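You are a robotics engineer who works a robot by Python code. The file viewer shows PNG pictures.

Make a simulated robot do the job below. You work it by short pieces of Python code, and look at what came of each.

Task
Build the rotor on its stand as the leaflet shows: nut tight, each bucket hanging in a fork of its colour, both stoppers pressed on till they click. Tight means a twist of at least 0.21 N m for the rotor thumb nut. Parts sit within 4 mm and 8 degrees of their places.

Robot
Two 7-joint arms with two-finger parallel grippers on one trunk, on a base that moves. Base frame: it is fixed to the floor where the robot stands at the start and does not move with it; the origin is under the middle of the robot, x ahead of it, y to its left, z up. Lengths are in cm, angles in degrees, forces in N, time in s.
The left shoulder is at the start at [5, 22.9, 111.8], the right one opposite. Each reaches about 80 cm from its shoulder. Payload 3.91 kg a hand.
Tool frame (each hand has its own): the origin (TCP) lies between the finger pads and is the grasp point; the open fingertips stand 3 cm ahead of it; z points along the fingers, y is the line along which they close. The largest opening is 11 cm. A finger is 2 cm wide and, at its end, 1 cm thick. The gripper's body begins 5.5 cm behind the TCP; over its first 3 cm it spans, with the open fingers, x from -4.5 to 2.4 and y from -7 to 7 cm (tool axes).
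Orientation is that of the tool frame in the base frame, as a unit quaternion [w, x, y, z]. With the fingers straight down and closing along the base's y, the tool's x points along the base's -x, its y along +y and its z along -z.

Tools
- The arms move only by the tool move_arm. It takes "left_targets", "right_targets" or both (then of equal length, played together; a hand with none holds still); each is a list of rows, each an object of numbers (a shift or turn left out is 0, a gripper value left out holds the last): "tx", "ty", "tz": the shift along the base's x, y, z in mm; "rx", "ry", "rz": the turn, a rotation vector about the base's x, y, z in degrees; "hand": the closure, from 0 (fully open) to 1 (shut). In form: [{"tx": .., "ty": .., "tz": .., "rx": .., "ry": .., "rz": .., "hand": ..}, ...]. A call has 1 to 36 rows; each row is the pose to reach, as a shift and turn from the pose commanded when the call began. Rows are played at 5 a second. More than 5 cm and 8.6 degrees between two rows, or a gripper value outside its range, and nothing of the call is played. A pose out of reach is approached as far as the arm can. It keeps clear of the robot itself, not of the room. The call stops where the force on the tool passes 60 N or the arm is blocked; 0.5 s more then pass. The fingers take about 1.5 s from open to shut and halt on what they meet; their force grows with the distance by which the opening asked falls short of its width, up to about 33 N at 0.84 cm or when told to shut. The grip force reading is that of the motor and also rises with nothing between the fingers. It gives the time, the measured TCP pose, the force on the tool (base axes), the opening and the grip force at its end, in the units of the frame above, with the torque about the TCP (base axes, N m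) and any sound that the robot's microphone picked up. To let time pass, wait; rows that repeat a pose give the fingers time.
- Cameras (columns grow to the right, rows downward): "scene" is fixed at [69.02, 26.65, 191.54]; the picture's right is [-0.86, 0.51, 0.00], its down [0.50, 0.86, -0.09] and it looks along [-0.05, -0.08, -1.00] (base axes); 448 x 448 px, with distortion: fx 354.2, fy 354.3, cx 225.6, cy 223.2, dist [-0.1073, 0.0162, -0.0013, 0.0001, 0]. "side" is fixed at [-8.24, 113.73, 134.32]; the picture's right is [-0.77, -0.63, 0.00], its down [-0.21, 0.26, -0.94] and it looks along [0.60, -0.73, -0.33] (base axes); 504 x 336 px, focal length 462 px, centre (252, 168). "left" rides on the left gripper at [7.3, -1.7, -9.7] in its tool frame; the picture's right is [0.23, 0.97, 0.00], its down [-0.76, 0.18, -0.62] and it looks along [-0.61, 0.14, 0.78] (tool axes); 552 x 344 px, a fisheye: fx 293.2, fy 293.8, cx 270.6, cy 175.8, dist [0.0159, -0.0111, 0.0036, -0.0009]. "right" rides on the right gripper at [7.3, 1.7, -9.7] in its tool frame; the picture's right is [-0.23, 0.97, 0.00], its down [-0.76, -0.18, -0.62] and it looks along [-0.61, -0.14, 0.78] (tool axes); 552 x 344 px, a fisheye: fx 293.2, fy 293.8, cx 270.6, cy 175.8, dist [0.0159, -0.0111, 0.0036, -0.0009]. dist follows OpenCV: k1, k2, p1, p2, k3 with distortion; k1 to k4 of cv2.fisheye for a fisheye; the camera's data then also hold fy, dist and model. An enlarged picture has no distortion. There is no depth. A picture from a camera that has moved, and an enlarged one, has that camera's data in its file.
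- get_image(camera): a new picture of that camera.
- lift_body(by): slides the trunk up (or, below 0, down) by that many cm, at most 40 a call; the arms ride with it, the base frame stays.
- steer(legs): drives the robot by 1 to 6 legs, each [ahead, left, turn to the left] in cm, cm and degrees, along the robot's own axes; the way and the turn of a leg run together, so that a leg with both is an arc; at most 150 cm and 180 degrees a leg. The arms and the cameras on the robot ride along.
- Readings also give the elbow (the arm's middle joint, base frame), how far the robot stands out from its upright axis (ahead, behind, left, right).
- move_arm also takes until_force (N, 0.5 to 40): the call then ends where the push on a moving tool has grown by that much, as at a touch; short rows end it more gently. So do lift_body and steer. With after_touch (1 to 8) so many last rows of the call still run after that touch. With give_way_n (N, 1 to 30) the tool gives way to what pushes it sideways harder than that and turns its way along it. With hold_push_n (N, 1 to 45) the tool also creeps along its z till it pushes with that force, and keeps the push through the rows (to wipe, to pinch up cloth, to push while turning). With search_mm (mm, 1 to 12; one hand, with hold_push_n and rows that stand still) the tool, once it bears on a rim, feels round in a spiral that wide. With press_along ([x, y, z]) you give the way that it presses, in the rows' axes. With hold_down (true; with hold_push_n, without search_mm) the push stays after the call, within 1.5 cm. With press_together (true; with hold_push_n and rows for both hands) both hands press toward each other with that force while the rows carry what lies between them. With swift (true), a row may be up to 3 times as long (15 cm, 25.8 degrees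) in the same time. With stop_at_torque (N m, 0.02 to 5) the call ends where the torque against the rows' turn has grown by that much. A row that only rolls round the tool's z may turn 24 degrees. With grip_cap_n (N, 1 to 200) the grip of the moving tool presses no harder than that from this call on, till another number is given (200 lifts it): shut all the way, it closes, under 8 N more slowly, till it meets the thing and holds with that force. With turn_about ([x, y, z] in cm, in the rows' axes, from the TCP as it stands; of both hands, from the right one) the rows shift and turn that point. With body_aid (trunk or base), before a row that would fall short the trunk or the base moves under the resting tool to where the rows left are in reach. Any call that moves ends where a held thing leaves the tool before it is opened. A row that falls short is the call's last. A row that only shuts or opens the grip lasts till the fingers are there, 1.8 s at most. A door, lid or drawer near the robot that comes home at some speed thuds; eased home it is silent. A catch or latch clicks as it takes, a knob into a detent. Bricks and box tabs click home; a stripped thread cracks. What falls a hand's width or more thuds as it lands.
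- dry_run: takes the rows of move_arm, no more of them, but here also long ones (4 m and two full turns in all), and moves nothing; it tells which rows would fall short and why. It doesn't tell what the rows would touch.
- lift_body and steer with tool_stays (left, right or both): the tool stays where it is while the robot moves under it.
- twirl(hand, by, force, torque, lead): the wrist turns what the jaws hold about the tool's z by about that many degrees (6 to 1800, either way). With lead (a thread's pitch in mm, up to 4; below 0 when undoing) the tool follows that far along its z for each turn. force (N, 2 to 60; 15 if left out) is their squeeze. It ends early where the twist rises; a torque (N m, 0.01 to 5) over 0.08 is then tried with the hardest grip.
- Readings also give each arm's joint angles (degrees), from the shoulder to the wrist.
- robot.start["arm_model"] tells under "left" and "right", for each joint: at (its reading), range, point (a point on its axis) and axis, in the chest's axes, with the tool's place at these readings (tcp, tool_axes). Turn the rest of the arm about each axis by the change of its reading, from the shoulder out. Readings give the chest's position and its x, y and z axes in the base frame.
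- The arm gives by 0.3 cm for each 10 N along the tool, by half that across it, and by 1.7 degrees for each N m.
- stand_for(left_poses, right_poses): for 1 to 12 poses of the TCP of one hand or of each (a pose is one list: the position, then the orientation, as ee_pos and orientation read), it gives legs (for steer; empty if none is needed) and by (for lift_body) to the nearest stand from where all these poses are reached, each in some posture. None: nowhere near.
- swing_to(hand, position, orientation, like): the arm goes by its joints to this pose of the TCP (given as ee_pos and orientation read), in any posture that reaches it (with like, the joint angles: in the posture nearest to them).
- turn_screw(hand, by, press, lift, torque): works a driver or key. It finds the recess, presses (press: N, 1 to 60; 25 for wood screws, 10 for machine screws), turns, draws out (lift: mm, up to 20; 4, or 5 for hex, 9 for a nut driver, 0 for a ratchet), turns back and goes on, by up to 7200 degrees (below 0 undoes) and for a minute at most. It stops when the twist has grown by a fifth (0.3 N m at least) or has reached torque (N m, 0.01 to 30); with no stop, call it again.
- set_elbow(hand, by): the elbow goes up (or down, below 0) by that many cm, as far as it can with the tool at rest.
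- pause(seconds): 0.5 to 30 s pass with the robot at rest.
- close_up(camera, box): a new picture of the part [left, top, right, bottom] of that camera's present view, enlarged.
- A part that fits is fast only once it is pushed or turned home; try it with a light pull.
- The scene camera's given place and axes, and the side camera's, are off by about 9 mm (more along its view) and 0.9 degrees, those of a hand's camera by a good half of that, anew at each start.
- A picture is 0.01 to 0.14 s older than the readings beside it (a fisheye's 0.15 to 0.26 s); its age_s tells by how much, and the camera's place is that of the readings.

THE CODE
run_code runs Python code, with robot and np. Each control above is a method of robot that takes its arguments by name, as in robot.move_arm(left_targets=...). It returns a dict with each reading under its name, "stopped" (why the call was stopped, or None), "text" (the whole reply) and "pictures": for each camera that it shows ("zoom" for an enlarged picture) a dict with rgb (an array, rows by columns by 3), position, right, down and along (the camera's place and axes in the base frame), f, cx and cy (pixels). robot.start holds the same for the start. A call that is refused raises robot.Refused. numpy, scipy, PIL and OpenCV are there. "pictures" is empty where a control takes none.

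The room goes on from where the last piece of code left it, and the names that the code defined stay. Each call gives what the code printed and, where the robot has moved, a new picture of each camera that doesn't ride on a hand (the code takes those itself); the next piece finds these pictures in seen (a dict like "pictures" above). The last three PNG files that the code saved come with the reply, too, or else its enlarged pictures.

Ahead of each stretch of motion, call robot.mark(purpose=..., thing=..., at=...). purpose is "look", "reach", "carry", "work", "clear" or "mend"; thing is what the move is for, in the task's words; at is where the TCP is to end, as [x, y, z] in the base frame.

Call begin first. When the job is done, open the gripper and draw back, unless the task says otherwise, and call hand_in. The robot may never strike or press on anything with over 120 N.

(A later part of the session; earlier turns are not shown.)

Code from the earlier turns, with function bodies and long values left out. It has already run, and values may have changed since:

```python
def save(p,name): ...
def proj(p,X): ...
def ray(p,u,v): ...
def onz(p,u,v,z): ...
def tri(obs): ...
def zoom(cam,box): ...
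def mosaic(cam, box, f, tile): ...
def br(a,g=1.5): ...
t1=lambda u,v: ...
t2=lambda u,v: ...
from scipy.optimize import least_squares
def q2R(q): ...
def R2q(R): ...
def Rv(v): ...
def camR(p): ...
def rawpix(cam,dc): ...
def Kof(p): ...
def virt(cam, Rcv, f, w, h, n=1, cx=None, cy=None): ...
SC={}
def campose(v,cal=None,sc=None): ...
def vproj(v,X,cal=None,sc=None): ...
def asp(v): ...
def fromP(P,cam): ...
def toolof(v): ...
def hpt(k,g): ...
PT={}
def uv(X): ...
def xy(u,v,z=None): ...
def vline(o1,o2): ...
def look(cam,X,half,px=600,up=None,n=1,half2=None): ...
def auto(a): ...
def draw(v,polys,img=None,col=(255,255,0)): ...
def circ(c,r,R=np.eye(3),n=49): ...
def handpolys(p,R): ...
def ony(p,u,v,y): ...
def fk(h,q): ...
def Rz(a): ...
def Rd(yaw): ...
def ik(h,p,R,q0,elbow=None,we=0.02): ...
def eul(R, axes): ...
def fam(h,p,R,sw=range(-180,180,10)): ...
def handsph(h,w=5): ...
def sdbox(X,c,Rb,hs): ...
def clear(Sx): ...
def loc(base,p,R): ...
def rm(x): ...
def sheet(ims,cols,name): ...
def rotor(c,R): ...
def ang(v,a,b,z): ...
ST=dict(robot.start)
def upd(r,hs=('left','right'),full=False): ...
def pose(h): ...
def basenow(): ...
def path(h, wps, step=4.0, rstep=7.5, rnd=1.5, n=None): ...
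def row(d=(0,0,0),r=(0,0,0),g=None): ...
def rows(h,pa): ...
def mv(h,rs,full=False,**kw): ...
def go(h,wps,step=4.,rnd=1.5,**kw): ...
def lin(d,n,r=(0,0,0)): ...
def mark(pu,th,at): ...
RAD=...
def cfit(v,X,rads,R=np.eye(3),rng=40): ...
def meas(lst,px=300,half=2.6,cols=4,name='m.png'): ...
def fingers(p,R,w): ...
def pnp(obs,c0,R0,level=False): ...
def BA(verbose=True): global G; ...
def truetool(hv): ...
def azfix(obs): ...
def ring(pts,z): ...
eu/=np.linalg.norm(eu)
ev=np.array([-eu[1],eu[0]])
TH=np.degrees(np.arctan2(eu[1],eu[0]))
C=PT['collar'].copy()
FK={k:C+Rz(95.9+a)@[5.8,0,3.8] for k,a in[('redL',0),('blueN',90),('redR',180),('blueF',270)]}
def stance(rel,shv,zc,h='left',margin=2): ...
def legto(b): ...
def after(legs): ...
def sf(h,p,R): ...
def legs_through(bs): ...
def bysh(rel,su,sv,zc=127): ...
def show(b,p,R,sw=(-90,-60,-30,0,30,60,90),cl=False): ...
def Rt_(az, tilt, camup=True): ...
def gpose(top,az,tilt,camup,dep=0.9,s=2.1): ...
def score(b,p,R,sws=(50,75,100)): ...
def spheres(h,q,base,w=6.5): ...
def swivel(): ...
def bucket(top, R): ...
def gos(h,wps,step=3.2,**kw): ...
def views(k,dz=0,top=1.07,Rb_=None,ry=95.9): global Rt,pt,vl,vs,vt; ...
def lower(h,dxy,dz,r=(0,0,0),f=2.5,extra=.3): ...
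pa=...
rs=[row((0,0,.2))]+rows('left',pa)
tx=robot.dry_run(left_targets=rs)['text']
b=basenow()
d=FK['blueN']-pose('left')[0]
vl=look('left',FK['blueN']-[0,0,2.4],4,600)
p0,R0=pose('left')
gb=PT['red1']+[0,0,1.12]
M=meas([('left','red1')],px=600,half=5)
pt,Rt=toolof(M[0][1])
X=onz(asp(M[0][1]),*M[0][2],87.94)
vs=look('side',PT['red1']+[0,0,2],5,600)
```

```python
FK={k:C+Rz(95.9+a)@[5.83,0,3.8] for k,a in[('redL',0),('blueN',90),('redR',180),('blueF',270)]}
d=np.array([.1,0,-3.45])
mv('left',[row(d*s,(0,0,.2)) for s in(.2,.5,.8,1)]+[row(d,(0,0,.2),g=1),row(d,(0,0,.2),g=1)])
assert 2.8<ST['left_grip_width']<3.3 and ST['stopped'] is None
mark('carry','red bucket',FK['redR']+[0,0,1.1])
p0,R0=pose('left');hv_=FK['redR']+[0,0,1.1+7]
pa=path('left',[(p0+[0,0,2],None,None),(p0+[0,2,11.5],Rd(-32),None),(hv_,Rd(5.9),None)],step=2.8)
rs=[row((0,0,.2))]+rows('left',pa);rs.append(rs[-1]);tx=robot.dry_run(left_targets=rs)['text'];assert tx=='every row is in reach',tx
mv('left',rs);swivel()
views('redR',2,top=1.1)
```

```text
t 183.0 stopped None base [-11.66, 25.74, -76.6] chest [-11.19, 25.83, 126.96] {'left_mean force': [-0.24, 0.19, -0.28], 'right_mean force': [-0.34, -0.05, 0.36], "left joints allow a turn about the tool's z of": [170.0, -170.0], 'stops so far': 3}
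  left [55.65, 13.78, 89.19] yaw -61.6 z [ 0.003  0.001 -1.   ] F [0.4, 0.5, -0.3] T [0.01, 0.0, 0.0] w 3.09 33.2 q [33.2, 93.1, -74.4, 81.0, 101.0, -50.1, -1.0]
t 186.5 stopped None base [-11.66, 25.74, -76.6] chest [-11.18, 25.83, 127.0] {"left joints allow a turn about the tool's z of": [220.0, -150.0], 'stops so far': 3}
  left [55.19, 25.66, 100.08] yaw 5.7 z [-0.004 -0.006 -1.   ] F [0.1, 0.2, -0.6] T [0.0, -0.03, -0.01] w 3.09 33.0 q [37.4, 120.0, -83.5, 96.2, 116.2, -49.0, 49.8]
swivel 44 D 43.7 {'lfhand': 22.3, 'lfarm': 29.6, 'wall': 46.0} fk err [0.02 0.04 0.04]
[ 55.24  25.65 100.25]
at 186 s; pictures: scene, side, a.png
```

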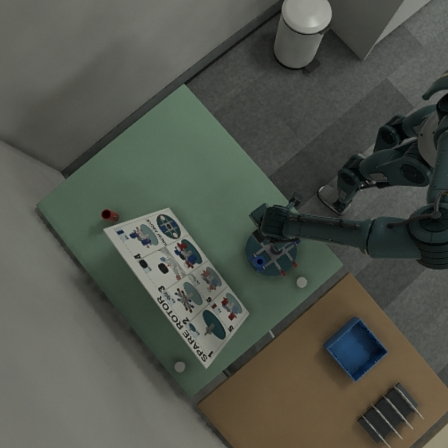

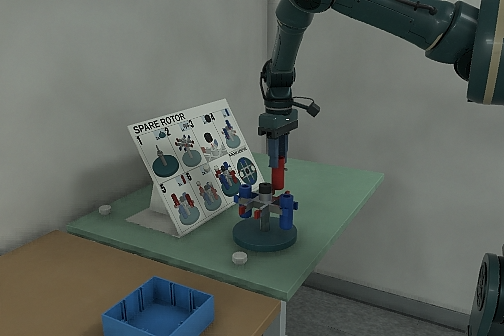

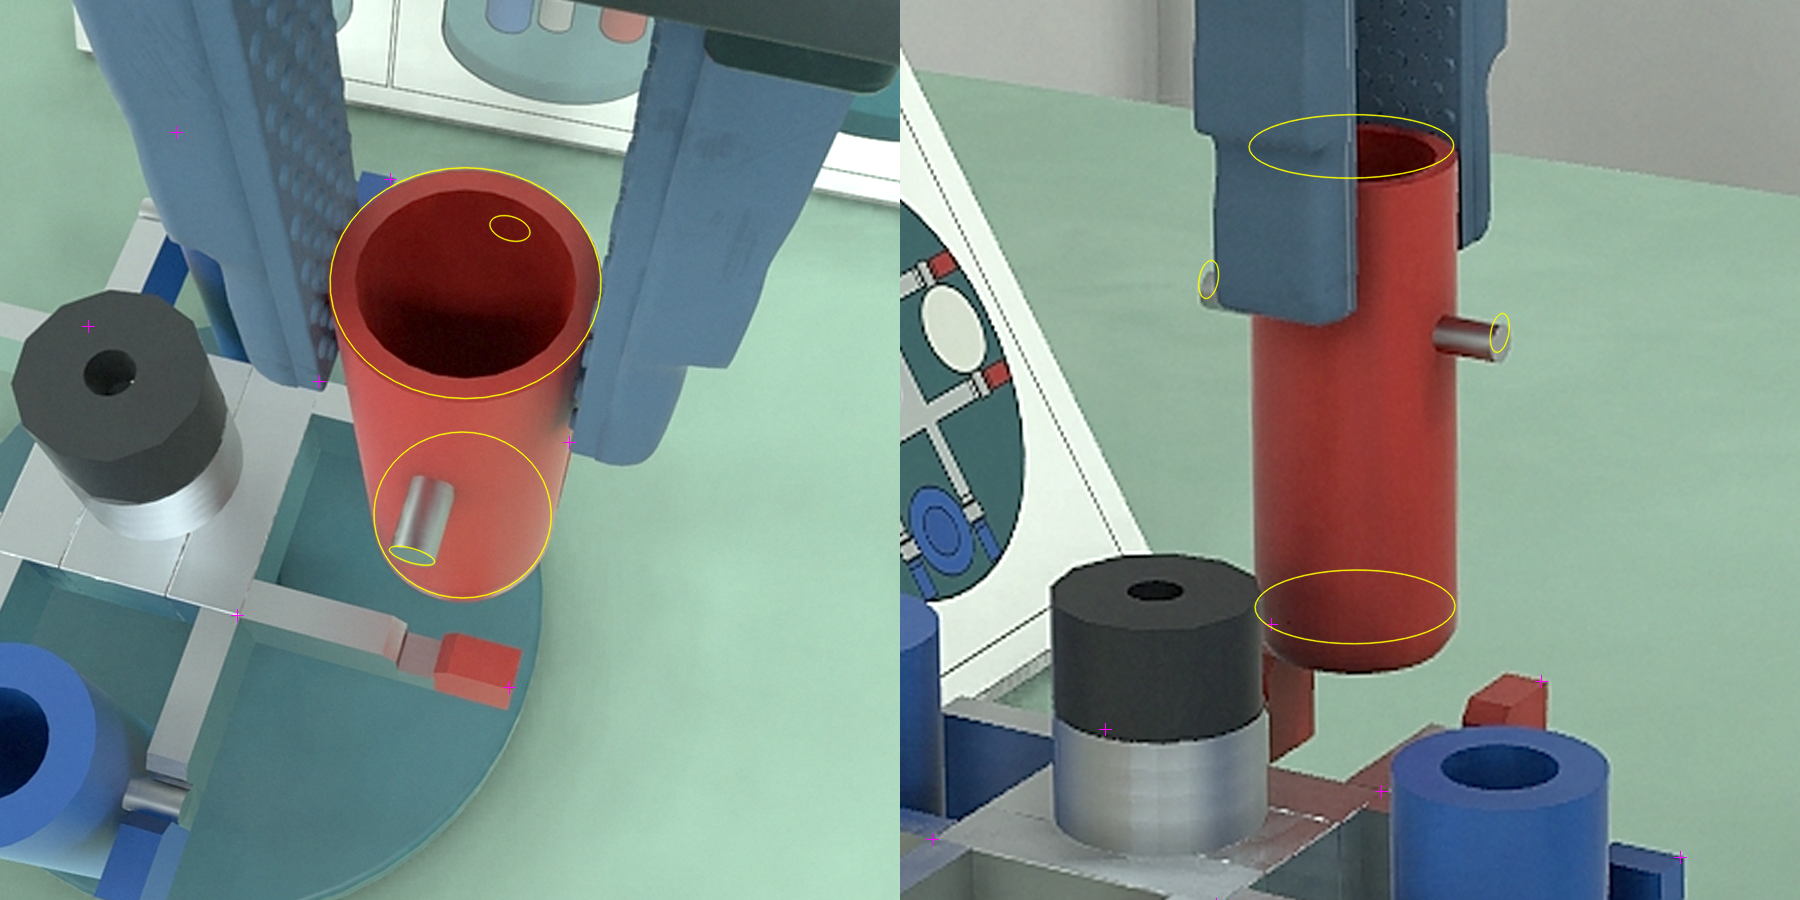

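```python
lower('left',(-.07,.14),6.77,r=(.2,-.15,-.4),f=3.5)
vl=look('left',FK['redR']-[0,0,2.4],4,600);vs=look('side',FK['redR']-[0,0,2.4],4,600);sheet([vl,draw(vs,[circ(FK['redR'],1.57)])],2,'a.png')
```

```text
t 191.3 stopped stopped in row 21 (left hand): the force on the tool changed by as much as was asked; the commanded pose now lies on the row's line, as far along as the tool got base [-11.66, 25.74, -76.6] chest [-11.2, 25.82, 127.0] {"left joints allow a turn about the tool's z of": [220.0, -150.0], 'stops so far': 3, 'stopped in row 21 (left hand)': "the force on the tool changed by as much as was asked; the commanded pose now lies on the row's line, as far along as the tool got"}
  left [55.2, 25.73, 93.32] yaw 5.2 z [ 0.004  0.    -1.   ] F [0.8, -1.5, 0.3] T [-0.1, -0.04, 0.04] w 3.09 32.6 q [36.2, 111.6, -90.3, 91.9, 114.7, -40.2, 50.3]
at 191 s; pictures: scene, side, a.png
```

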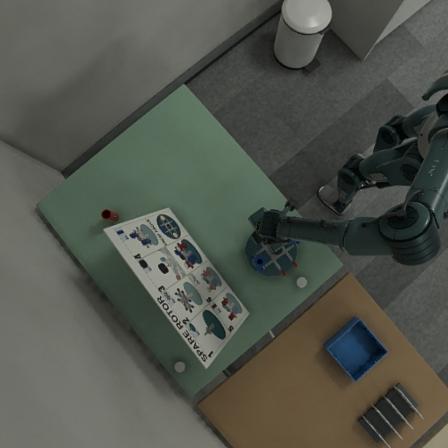

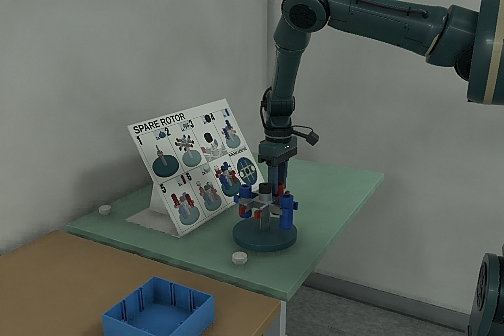

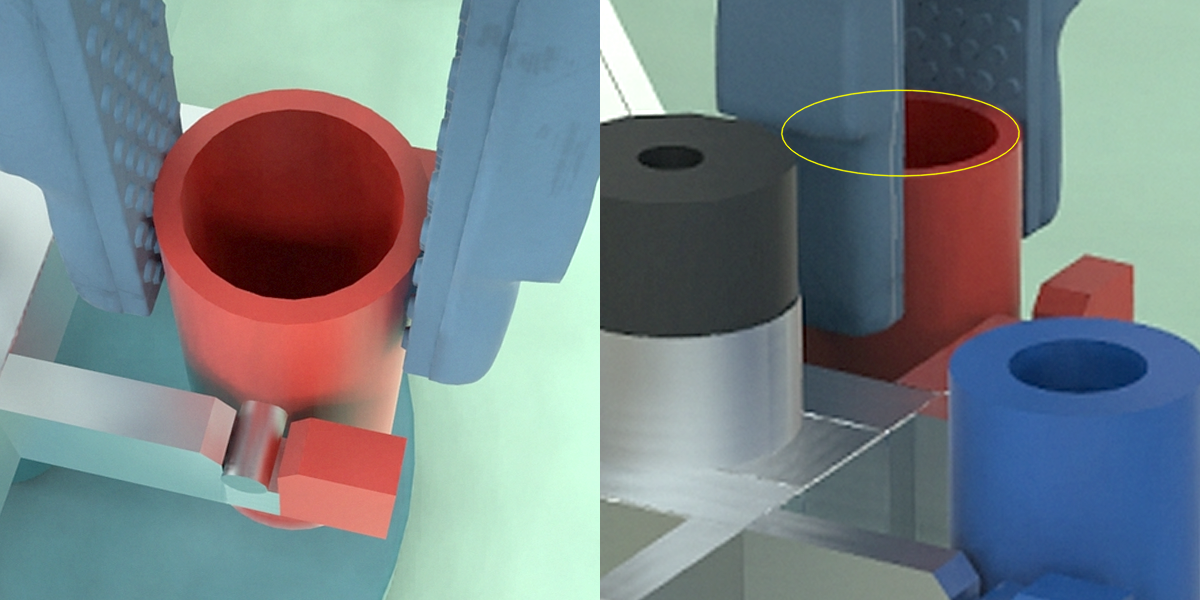

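```python
p0,R0=pose('left');mark('clear','red bucket',p0+[0,0,16.7])
mv('left',[row(g=1-4.6/11)]+rows('left',path('left',[(p0+[0,0,5],None,None),(p0+np.r_[-9*ev+3*eu,16.7],Rd(40),None)],step=3.5)));swivel()
gb=PT['red2']+[0,0,1.3];Rb=Rd(44.3);mark('reach','red bucket',gb)
b=basenow();upd(robot.steer(legs=[legto((xy(-27,-35,127),b[1]))]),('left',))
b=basenow();sh=b[0]+Rz(b[1])@[5,22.9,0];print(uv(b[0]),uv(pose('left')[0]),np.linalg.norm(gb-19*Rb[:,2]-sh));swivel()
for dz in(0,6,12,18): show(b,gb+[0,0,dz],Rb,sw=(30,80),cl=True)
vs=look('side',C+[0,0,1],10,700);sheet([vs],1,'a.png')
```

```text
t 194.2 stopped None base [-11.66, 25.74, -76.6] chest [-11.19, 25.84, 127.0] {"left joints allow a turn about the tool's z of": [260.0, -110.0], 'stops so far': 3}
  left [59.64, 17.56, 110.53] yaw 40.0 z [-0.001  0.002 -1.   ] F [-0.2, 0.1, -0.2] T [-0.01, -0.01, 0.02] w 4.57 0.0 q [27.2, 115.7, -53.8, 82.8, 117.0, -71.1, 87.2]
swivel 57 D 48.4 {'lfhand': 22.8, 'lfarm': 32.2, 'wall': 43.3} fk err [ 0.13 -0.02 -0.23]
leg [23.8 22.7] 0.0 hip to table 8.5
t 197.2 stopped None base [16.86, 8.5, -76.2] chest [16.81, 8.34, 127.06] {'stops so far': 3}
  left [87.73, 0.5, 110.33] yaw 40.1 z [-0.001  0.002 -1.   ] F [-0.3, 1.0, 0.1] T [-0.02, 0.0, 0.01] w 4.57 0.0 q [27.3, 115.7, -54.0, 82.8, 117.0, -71.0, 87.1]
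[-26.63073777 -34.72568798 127.06      ] [ 41.71216056 -55.22837679 110.33      ] 56.73463443387124
swivel 57 D 48.4 {'lfhand': 4.3, 'lfarm': 19.7, 'wall': 18.7} fk err [ 0.12  0.08 -0.03]
     80 [4.0, 77.0, -21.0, 51.0, 90.0, -68.0, 84.0] {'lfhand': 3.3, 'lfarm': 3.1, 'wall': 14.6}
     30 [-45.0, 107.0, -14.0, 59.0, 142.0, -51.0, 75.0] {'lfhand': 2.4, 'lfarm': 7.1, 'wall': 14.6}
     80 [-19.0, 83.0, 4.0, 59.0, 92.0, -73.0, 88.0] {'lfhand': 2.4, 'lfarm': 7.2, 'wall': 14.6}
     30 [-27.0, 112.0, -30.0, 64.0, 143.0, -55.0, 76.0] {'lfhand': 2.7, 'lfarm': 12.1, 'wall': 14.6}
     80 [104.0, 94.0, -116.0, 64.0, 95.0, -78.0, 89.0] {'lfhand': 2.7, 'lfarm': 12.2, 'wall': 14.6}
     30 [162.0, 62.0, 144.0, 65.0, 145.0, -61.0, 75.0] {'lfhand': 3.9, 'lfarm': 17.5, 'wall': 14.6}
     30 [-18.0, 118.0, -36.0, 65.0, 145.0, -61.0, 75.0] {'lfhand': 3.9, 'lfarm': 17.6, 'wall': 14.6}
     80 [49.0, 97.0, -58.0, 65.0, 98.0, -84.0, 90.0] {'lfhand': 4.0, 'lfarm': 17.6, 'wall': 14.6}
at 197 s; pictures: scene, side, a.png
```

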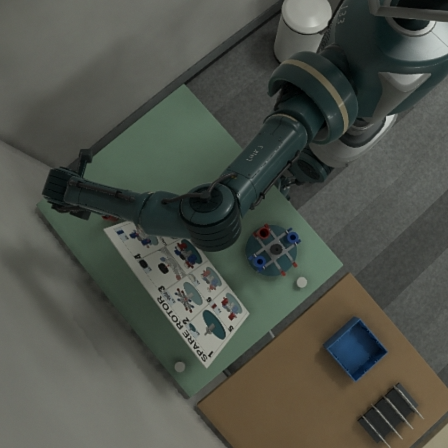

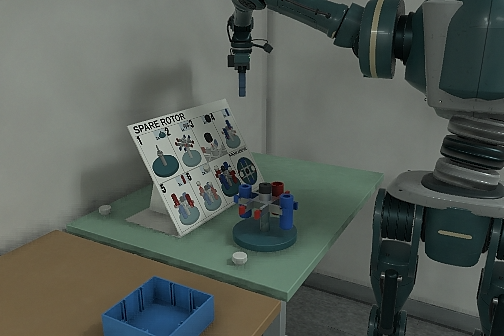

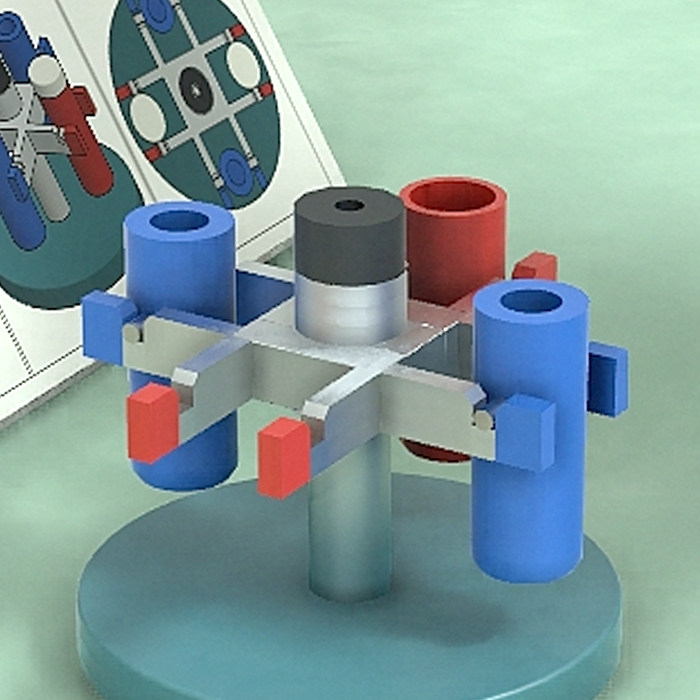

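```python
gos('left',[(gb+[0,0,16.5],Rb,5.2),(gb+[0,0,3.5],Rb,None)]);swivel()
M=meas([('left','red2')],px=700,half=5);pt,Rt=toolof(M[0][1]);print(pt,gb)
X=onz(asp(M[0][1]),*M[0][2],87.94-.05);print(X-pt)
sheet([draw(M[0][1],bucket(X,Rz(134.3)))],1,'m.png')
```

```text
t 199.5 stopped None base [16.89, 8.49, -76.2] chest [16.81, 8.33, 127.06] {"left joints allow a turn about the tool's z of": [250.0, -80.0], 'stops so far': 3}
  left [92.71, -2.33, 92.77] yaw 44.3 z [ 0.002 -0.004 -1.   ] F [-0.8, 0.6, 0.3] T [-0.02, 0.02, 0.01] w 5.21 0.0 q [18.2, 86.1, -46.5, 55.8, 103.6, -64.6, 85.3]
swivel 66 D 55.8 {'lfhand': 2.5, 'lfarm': 5.6, 'wall': 14.4} fk err [-0.02 -0.06 -0.04]
0 left red2 [7.  0.4]
[92.7028755  -2.34454696 92.76291273] [92.50665728 -2.51599273 89.24      ]
[-0.10146734 -0.20847737 -4.87291273]
at 200 s; pictures: scene, side, m.png
```

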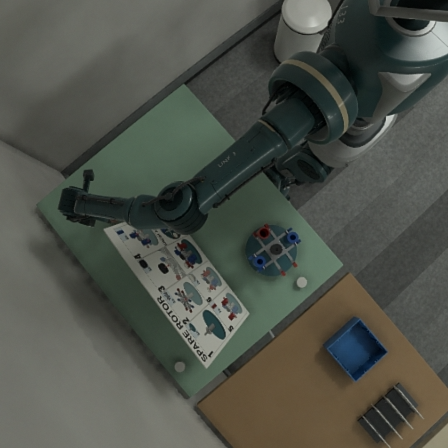

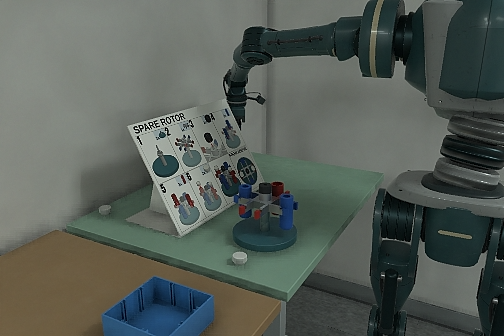

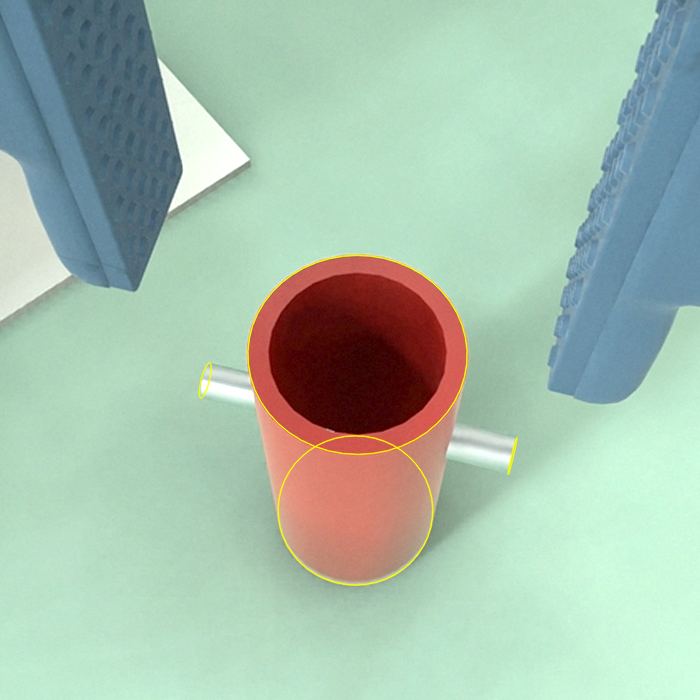

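```python
d=np.array([-.1,-.21,-3.55])
mv('left',[row(d*s) for s in(.2,.5,.8,1)]+[row(d,g=1),row(d,g=1)])
assert 2.8<ST['left_grip_width']<3.3 and ST['stopped'] is None
print(PT['st1'],PT['st2'],uv(PT['st2']))
for tilt in(20,30,40,50):
    best=[]
    for az in(-30,-45,-60,-75):
        for sv in(0,6,12,18):
          for zc in(117,127):
            b=bysh(-87,-2.2,sv,zc);p,R=gpose(PT['st2'],TH+az,tilt,True,dep=.6,s=2.3)
            D=np.linalg.norm(p-19*R[:,2]-xy(-2.2,sv,zc))
            if D>60: continue
            r=score(b,p,R,sws=(50,70,90))
            if r: best.append((min(r[0]['lfhand'],r[0]['lfarm'],r[0]['wall']+1),az,sv,zc,round(D,1),r[0],r[1].round().tolist()))
    for zc in(117,127):
        for x in sorted([x for x in best if x[3]==zc],key=lambda x:-x[0])[:3]: print(tilt,*x)
```

```text
t 201.6 stopped None base [16.89, 8.49, -76.2] chest [16.81, 8.33, 127.06] {'left_mean force': [-0.06, -0.07, -0.07], 'right_mean force': [0.29, -0.22, 0.02], "left joints allow a turn about the tool's z of": [250.0, -80.0], 'stops so far': 3}
  left [92.28, -2.68, 89.12] yaw 44.3 z [ 0.003 -0.003 -1.   ] F [0.3, -0.4, 0.1] T [0.01, 0.01, 0.01] w 3.09 33.0 q [18.4, 80.9, -46.5, 51.6, 101.1, -62.7, 84.3]
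[51.37681737 44.83776469 81.94674378] [96.9371087  48.39061003 81.94921783] [59.40591461 -9.78376823 81.94921783]
20 1.4 -45 6 117 59.5 {'lfhand': 7.2, 'lfarm': 3.7, 'wall': 0.4} [-13.0, 81.0, -10.0, 34.0, 112.0, -51.0, 159.0]
30 3.2 -45 12 117 58.5 {'lfhand': 7.0, 'lfarm': 4.2, 'wall': 2.2} [-9.0, 81.0, -15.0, 41.0, 110.0, -37.0, 167.0]
30 2.6 -60 6 117 59.2 {'lfhand': 9.0, 'lfarm': 6.8, 'wall': 1.6} [-35.0, 77.0, 12.0, 36.0, 127.0, -45.0, 132.0]
30 1.8 -30 12 117 57.5 {'lfhand': 5.2, 'lfarm': 1.8, 'wall': 2.7} [-10.0, 81.0, -15.0, 47.0, 91.0, -37.0, -162.0]
40 2.3 -30 18 117 57.3 {'lfhand': 4.8, 'lfarm': 2.3, 'wall': 3.0} [17.0, 79.0, -44.0, 48.0, 74.0, -28.0, -142.0]
40 2.2 -30 12 117 55.4 {'lfhand': 4.8, 'lfarm': 2.2, 'wall': 3.0} [-38.0, 79.0, 11.0, 57.0, 71.0, -26.0, -142.0]
40 2.0 -30 12 127 59.7 {'lfhand': 4.8, 'lfarm': 2.0, 'wall': 3.0} [8.0, 67.0, -36.0, 33.0, 87.0, -17.0, -164.0]
40 1.9 -30 6 127 58.4 {'lfhand': 4.8, 'lfarm': 1.9, 'wall': 3.0} [-18.0, 67.0, -9.0, 42.0, 85.0, -15.0, -165.0]
50 3.6 -30 18 117 55.9 {'lfhand': 4.9, 'lfarm': 3.6, 'wall': 3.0} [-3.0, 78.0, -25.0, 55.0, 41.0, -22.0, -111.0]
50 3.5 -30 12 117 54.1 {'lfhand': 4.9, 'lfarm': 3.5, 'wall': 3.0} [-44.0, 75.0, 16.0, 63.0, 37.0, -20.0, -111.0]
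50 2.9 -30 12 127 58.8 {'lfhand': 4.9, 'lfarm': 2.9, 'wall': 3.0} [-2.0, 65.0, -28.0, 39.0, 27.0, -8.0, -105.0]
50 2.6 -30 6 127 57.7 {'lfhand': 4.9, 'lfarm': 2.6, 'wall': 3.0} [-24.0, 64.0, -5.0, 46.0, 21.0, -6.0, -103.0]
at 202 s; pictures: scene, side
```

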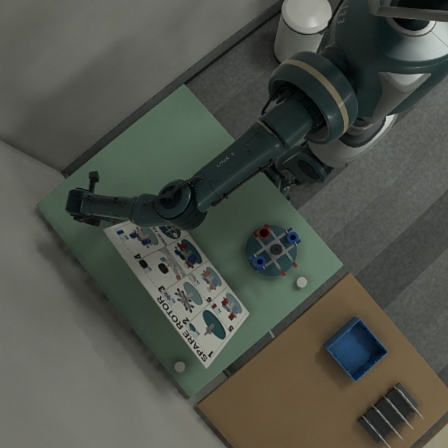

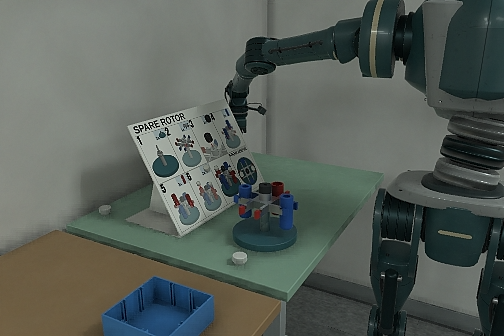

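```python
mark('carry','red bucket',FK['redL']+[0,0,1.3])
p0,R0=pose('left')
pa=path('left',[(p0+[0,0,4],None,None),(xy(38,-59,106),Rd(60),None),(xy(35,-45,109),Rd(92),None)],step=3.2,rnd=2)
b=basenow();print([min(clear(spheres('left',q,b,3.1))['lfhand'] for a,q in fam('left',*loc(b,p,R),sw=[70,80,90])).item() for p,R,g in pa])
rs=[row((0,0,.2))]+rows('left',pa);tx=robot.dry_run(left_targets=rs)['text'];assert tx=='every row is in reach',tx
mv('left',rs);swivel();assert ST['stopped'] is None
b=basenow();d=FK['redL']-pose('left')[0];d[2]=0
upd(robot.steer(legs=[legto((b[0]+d,b[1]))]),('left',));assert ST['stopped'] is None
gos('left',[(FK['redL']+[0,0,1.3+7.0],Rd(95.9),None)]);swivel()
views('redL',2,top=1.3,Rb_=Rz(90))
```

```text
[3.0, 2.6, 2.6, 3.1, 4.2, 5.2, 6.8, 7.4, 5.7, 4.5, 4.9, 5.5, 6.0, 6.2]
t 205.0 stopped None base [16.89, 8.49, -76.2] chest [16.8, 8.33, 127.06] {"left joints allow a turn about the tool's z of": [310.0, -60.0], 'stops so far': 3}
  left [79.51, 9.24, 109.07] yaw 91.9 z [-0.01  -0.002 -1.   ] F [-0.4, 0.0, -0.9] T [0.01, 0.04, 0.0] w 3.09 33.0 q [28.6, 136.1, -74.1, 107.2, 127.4, -52.0, 132.1]
swivel 39 D 39.4 {'lfhand': 4.6, 'lfarm': 19.9, 'wall': 24.1} fk err [-0.06  0.04  0.  ]
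leg [-33.5 -18. ] 0.0 hip to table 8.2
t 207.7 stopped None base [-8.88, 36.57, -76.3] chest [-8.85, 36.86, 127.15] {'stops so far': 3}
  left [53.77, 37.57, 108.98] yaw 91.8 z [-0.004 -0.004 -1.   ] F [-0.1, 0.8, -0.4] T [-0.01, -0.02, -0.02] w 3.09 33.0 q [28.7, 136.3, -74.3, 107.5, 127.2, -51.5, 132.2]
t 209.3 stopped None base [-8.91, 36.6, -76.3] chest [-8.85, 36.86, 127.15] {"left joints allow a turn about the tool's z of": [320.0, -60.0], 'stops so far': 3}
  left [53.9, 37.52, 100.6] yaw 95.6 z [-0.     0.003 -1.   ] F [0.1, -0.3, -0.5] T [0.03, 0.02, -0.03] w 3.09 32.9 q [24.1, 125.6, -79.8, 105.6, 122.1, -39.3, 140.0]
swivel 33 D 40.1 {'lfhand': 19.2, 'lfarm': 29.7, 'wall': 44.2} fk err [-0.   -0.11  0.08]
[ 53.89  37.47 100.52]
at 209 s; pictures: scene, side, a.png
```

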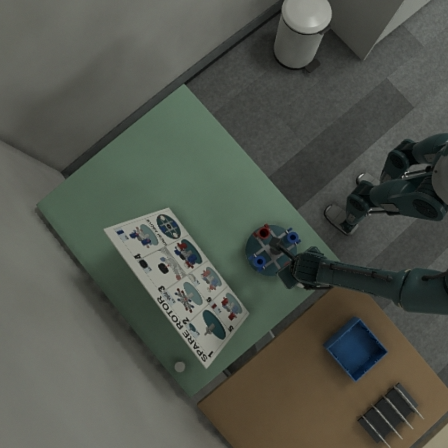

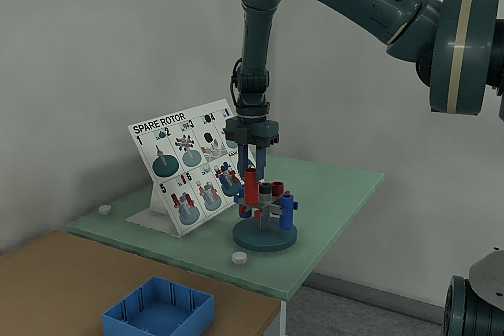

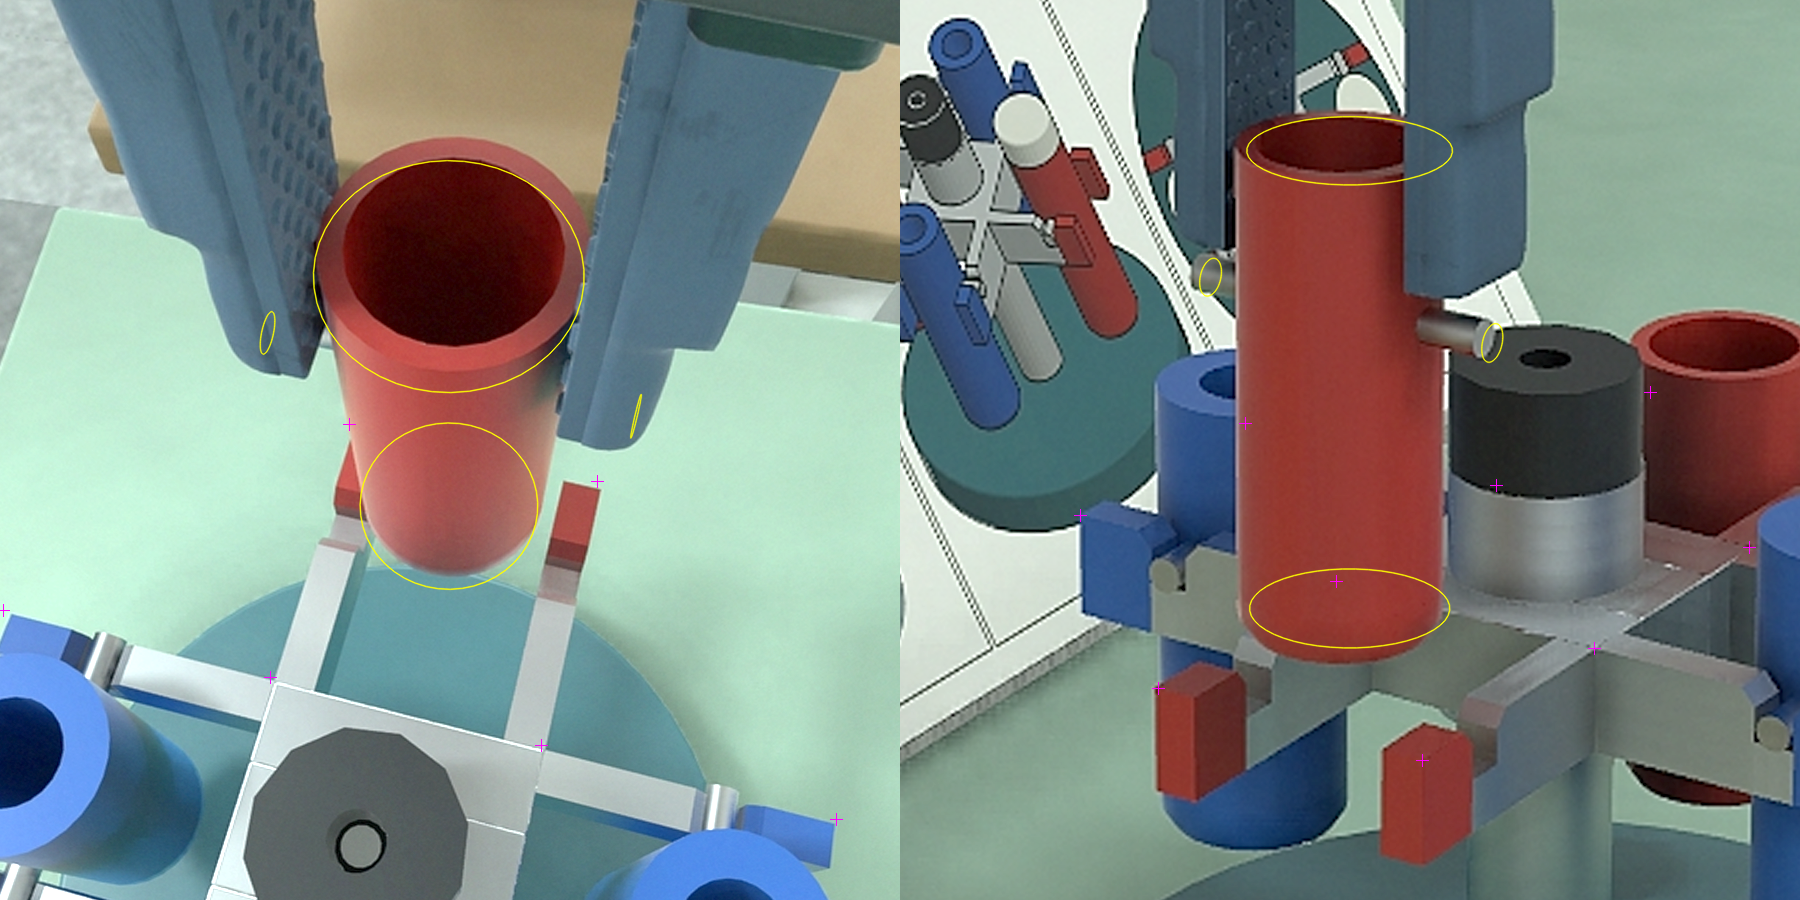

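```python
def fixstation(v,obs):
    key=(v['cam'],v['stn'])
    f=lambda x:np.concatenate([(vproj(v,X,sc={key:x})-u)/1.2 for X,u in obs]+[x/[.12,.12,.12,.1,.1,.1]])
    o=least_squares(f,np.zeros(6));SC[key]=o.x;print('station',o.x.round(2),o.fun.round(1))
Rr=Rz(95.9)
fixstation(vl,[(C+Rr@[x,y,1.8],u) for x,y,u in[(2.47,2.47,(273,682)),(2.47,-2.47,(543,751)),(7.58,-2.47,(601,490)),(2.47,-7.58,(834,825)),(2.47,7.58,(10,615))]])
PT['bH']=pt+[0,.3,-1.15];RAD['bH']=RAD['red1']
M=meas([('left','bH'),('side','bH')])
X,e=tri([(asp(m[1]),*m[2]) for m in M]);print(X,e,FK['redL']-X)
sheet([draw(v,bucket(X,Rz(5.6))) for v in(vl,vs)],2,'a.png')
```

```text
station [-0.06  0.04  0.22  0.03 -0.    0.15] [ 1.2  0.7  0.1 -0.1 -1.6 -1.3  0.8 -0.1 -0.6  0.5 -0.5  0.3  1.8  0.3 -0.   1.5]
0 left bH [-5.6 -7.2]
1 side bH [ 1.8 -1.2]
[53.77641267 37.8461204  99.43842447] [0.01165349398296731, 0.011653493982965418] [ 0.16519645 -0.45653349 -7.20132707]
at 209 s; pictures: m.png, a.png
```

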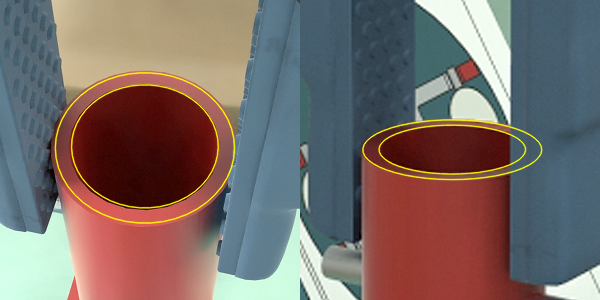

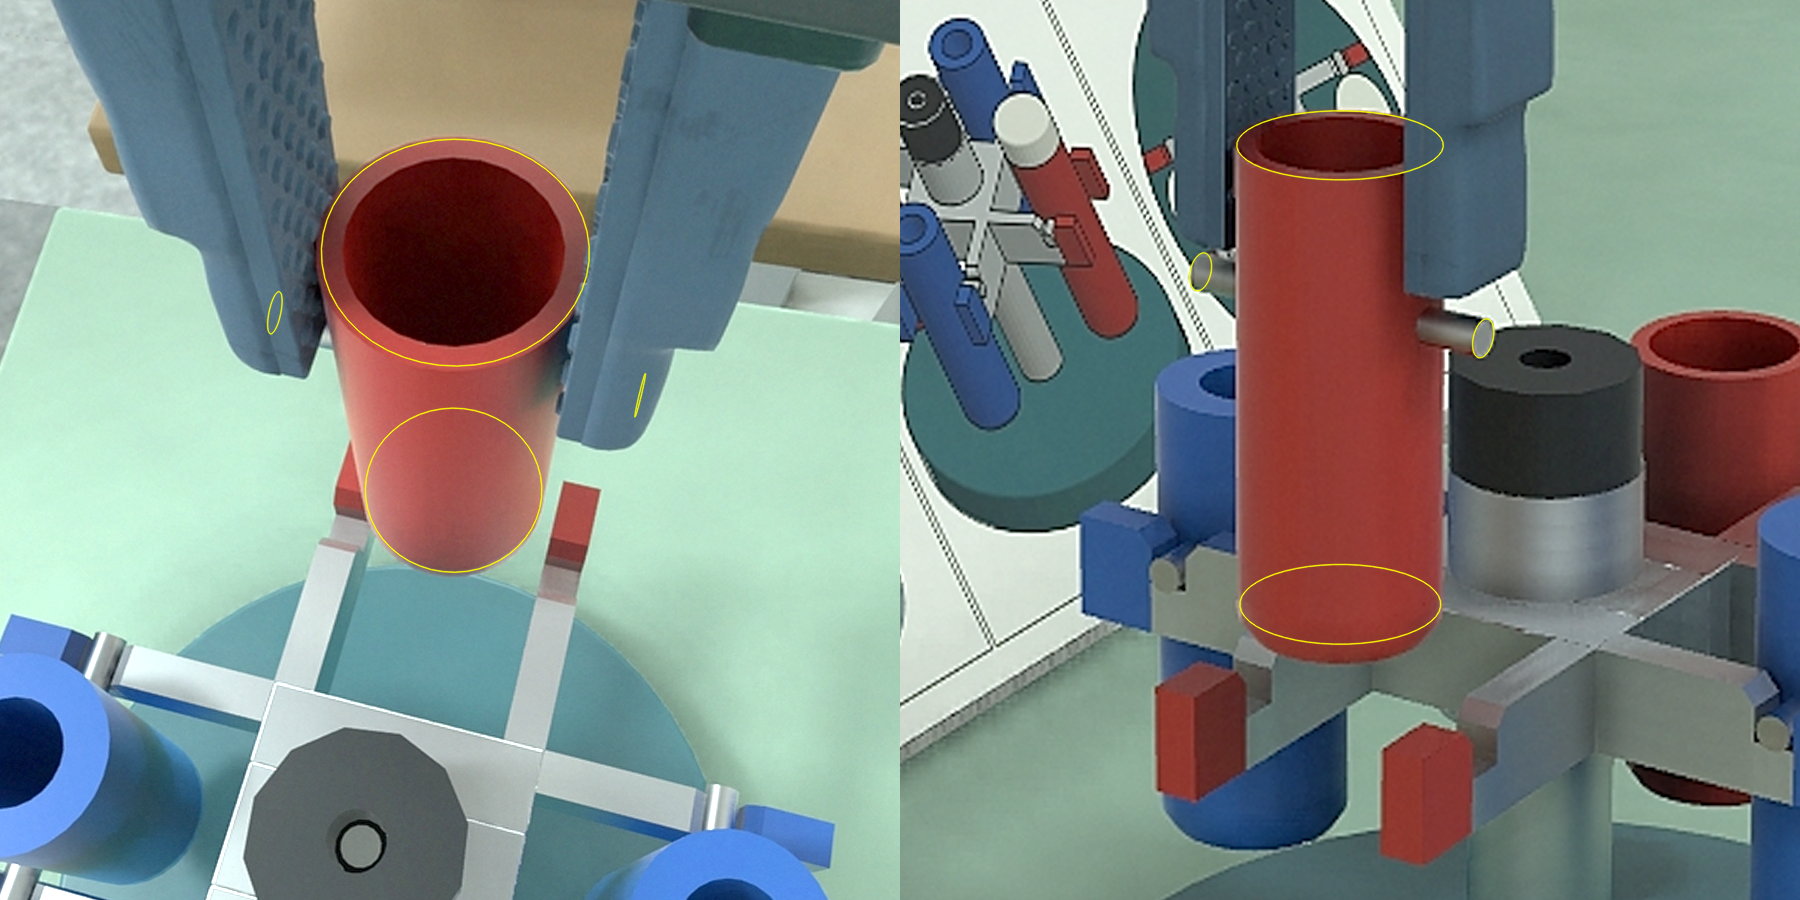

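```python
lower('left',(.16,-.42),7.22,r=(0,0,.2),f=3.5)
vl=look('left',FK['redL']-[0,0,2.4],4,600);vs=look('side',FK['redL']-[0,0,2.4],4,600);sheet([vl,draw(vs,[circ(FK['redL'],1.57)])],2,'a.png')
```

```text
t 214.1 stopped stopped in row 21 (left hand): the force on the tool changed by as much as was asked; the commanded pose now lies on the row's line, as far along as the tool got base [-8.91, 36.6, -76.3] chest [-8.86, 36.86, 127.15] {"left joints allow a turn about the tool's z of": [320.0, -60.0], 'stops so far': 3, 'stopped in row 21 (left hand)': "the force on the tool changed by as much as was asked; the commanded pose now lies on the row's line, as far along as the tool got"}
  left [54.13, 37.04, 93.35] yaw 96.2 z [-0.004  0.004 -1.   ] F [-0.4, 0.9, 0.2] T [0.03, -0.03, 0.03] w 3.09 32.5 q [20.3, 114.7, -82.4, 100.1, 118.1, -31.5, 144.0]
at 214 s; pictures: scene, side, a.png
```

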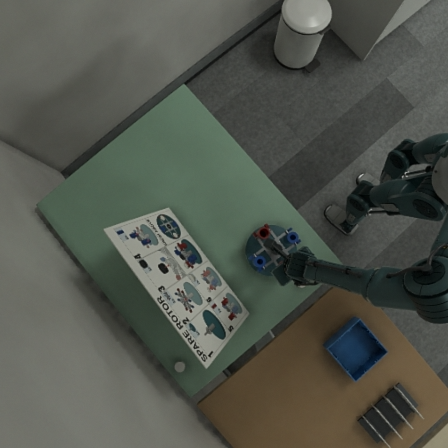

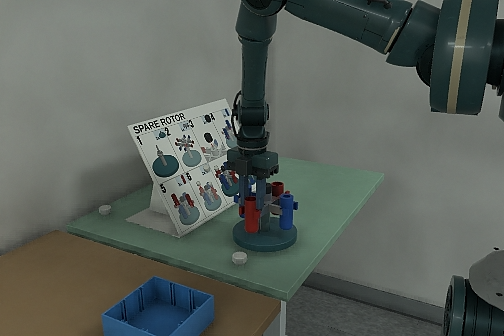

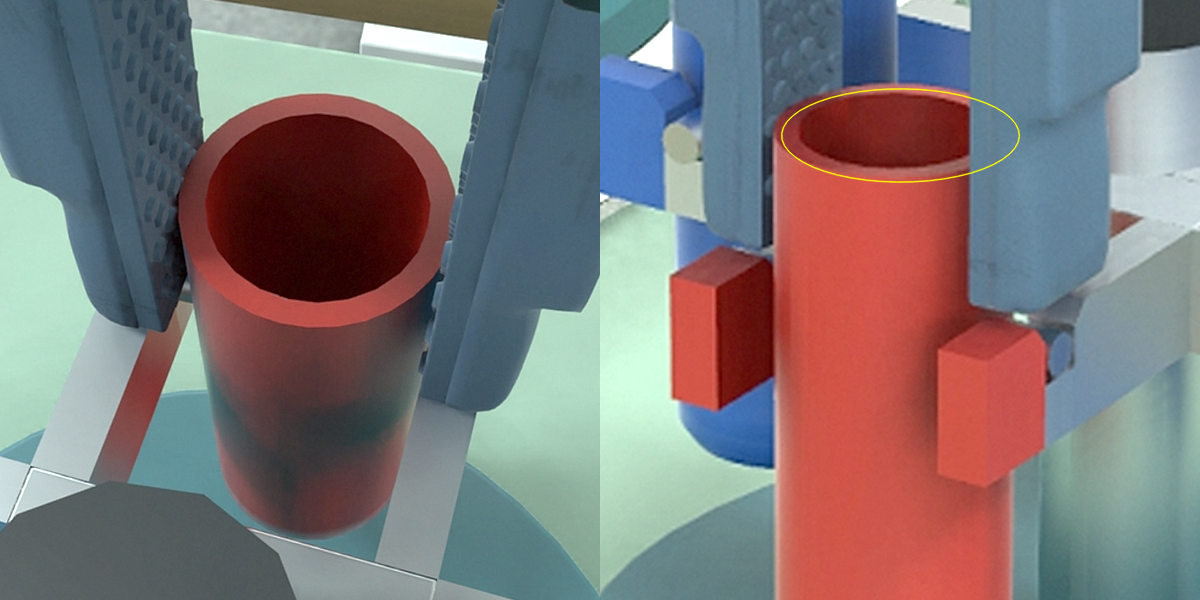

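```python
p0,R0=pose('left');mark('clear','red bucket',p0+[0,0,3])
mv('left',[row(g=1-5/11)])
gb=PT['st1']+[0,0,1.85];mark('reach','stopper',gb)
gos('left',[(p0+[0,.3,3],None,None),(np.r_[gb[:2],95],Rd(82),None),(gb+[0,0,3],Rd(80),None)],step=2.8);swivel()
RAD['st1']=RAD['st2']=[1.65]
def stopper(top,R=np.eye(3)): return [circ(top-R[:,2]*z,r,R) for z,r in[(.2,1.65),(1.22,1.65),(1.6,1.25)]]
vl=look('left',PT['st1'],4,700);vs=look('side',PT['st1']+[0,0,1],4,700);pt,Rt=toolof(vl);print(pt,gb)
sheet([draw(v,stopper(PT['st1'])+fingers(pt,Rt,5)) for v in(vl,vs)],2,'a.png')
for k in FK: PT[k]=FK[k].copy();RAD[k]=RAD[k[:-1]+'1']
M=meas([(c_,k) for c_ in('scene','side') for k in('redR','blueN','blueF')],cols=3)
```

```text
t 214.6 stopped None base [-8.91, 36.6, -76.3] chest [-8.86, 36.86, 127.15] {'left_mean force': [-0.03, -0.1, -0.14], 'right_mean force': [0.09, 0.3, 0.13], "left joints allow a turn about the tool's z of": [320.0, -60.0], 'stops so far': 3}
  left [54.12, 37.04, 93.35] yaw 96.2 z [-0.004  0.004 -1.   ] F [0.4, 0.0, -0.5] T [-0.01, 0.03, 0.01] w 5.01 0.1 q [20.3, 114.7, -82.4, 100.1, 118.1, -31.5, 144.0]
t 217.0 stopped None base [-8.91, 36.6, -76.3] chest [-8.85, 36.85, 127.15] {"left joints allow a turn about the tool's z of": [300.0, -90.0], 'stops so far': 3}
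  left [51.34, 44.83, 86.81] yaw 80.2 z [-0.    -0.003 -1.   ] F [-0.4, 0.2, -0.6] T [-0.03, 0.02, -0.01] w 5.01 0.0 q [32.6, 109.8, -108.6, 97.7, 122.0, -17.4, 116.8]
swivel 17 D 43.2 {'lfhand': 14.3, 'lfarm': 24.5, 'wall': 45.3} fk err [ 0.1  -0.01  0.08]
[51.27878282 44.9740647  86.7665746 ] [51.37681737 44.83776469 83.79674378]
0 scene redR [-4.   3.4]
1 scene blueN [-3.8  5.2]
2 scene blueF [-4.6  8.2]
3 side redR [0.6 1.2]
4 side blueN [1.8 1.4]
5 side blueF [38.4 35.2]
at 217 s; pictures: scene, side, a.png, m.png
```

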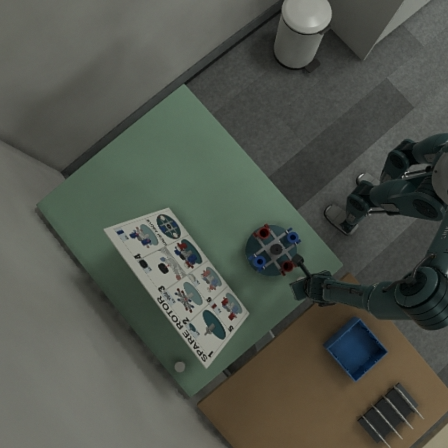

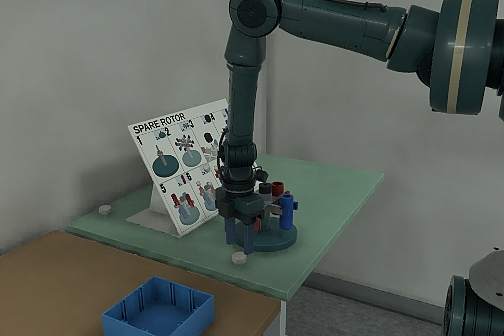

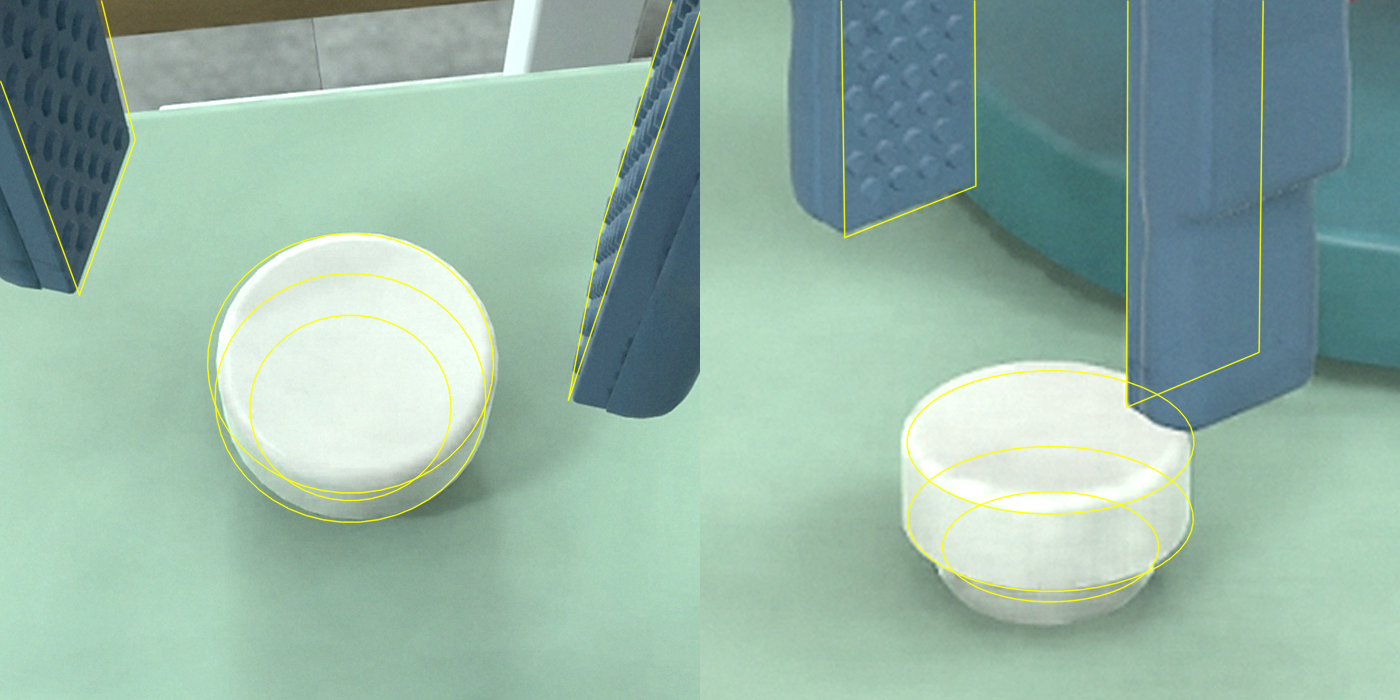

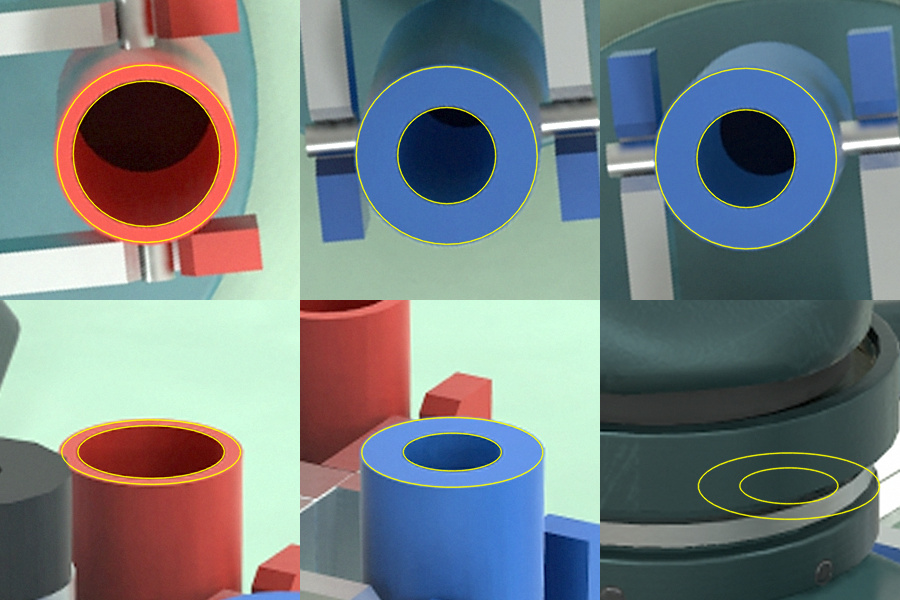

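```python
PT['redR']=tri([(asp(M[i][1]),*M[i][2]) for i in(0,3)])[0];print(PT['redR'])
d=np.array([.14,-.1,-3.02])
mv('left',[row(d*s) for s in(.25,.6,.85,1)]+[row(d,g=1),row(d,g=1)])
assert 2.9<ST['left_grip_width']<3.45 and ST['stopped'] is None
mark('carry','stopper',PT['redR']+[0,0,3.05])
mv('left',[row((0,0,z)) for z in(.15,.45,.9,1.3,1.5)])
vs=look('side',PT['st1']+[0,0,1],4,700);sheet([vs],1,'a.png')
```

```text
[55.0808708  25.85959081 92.24937596]
t 219.5 stopped None base [-8.91, 36.6, -76.3] chest [-8.86, 36.86, 127.15] {'left_mean force': [0.12, 0.51, 0.05], 'right_mean force': [0.3, -0.32, -0.13], "left joints allow a turn about the tool's z of": [300.0, -90.0], 'stops so far': 3}
  left [51.46, 44.78, 83.75] yaw 79.9 z [ 0.001 -0.004 -1.   ] F [1.2, 0.0, 0.0] T [0.0, 0.03, 0.0] w 3.09 33.3 q [34.8, 104.3, -112.9, 93.2, 125.2, -15.0, 114.4]
t 220.8 stopped None base [-8.91, 36.6, -76.3] chest [-8.86, 36.86, 127.15] {"left joints allow a turn about the tool's z of": [300.0, -90.0], 'stops so far': 3}
  left [51.53, 44.81, 85.19] yaw 79.9 z [ 0.001 -0.004 -1.   ] F [-0.1, -0.3, -0.6] T [-0.01, 0.01, 0.04] w 3.09 33.1 q [33.5, 107.1, -110.5, 95.5, 123.5, -16.3, 115.5]
at 221 s; pictures: scene, side, a.png
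```

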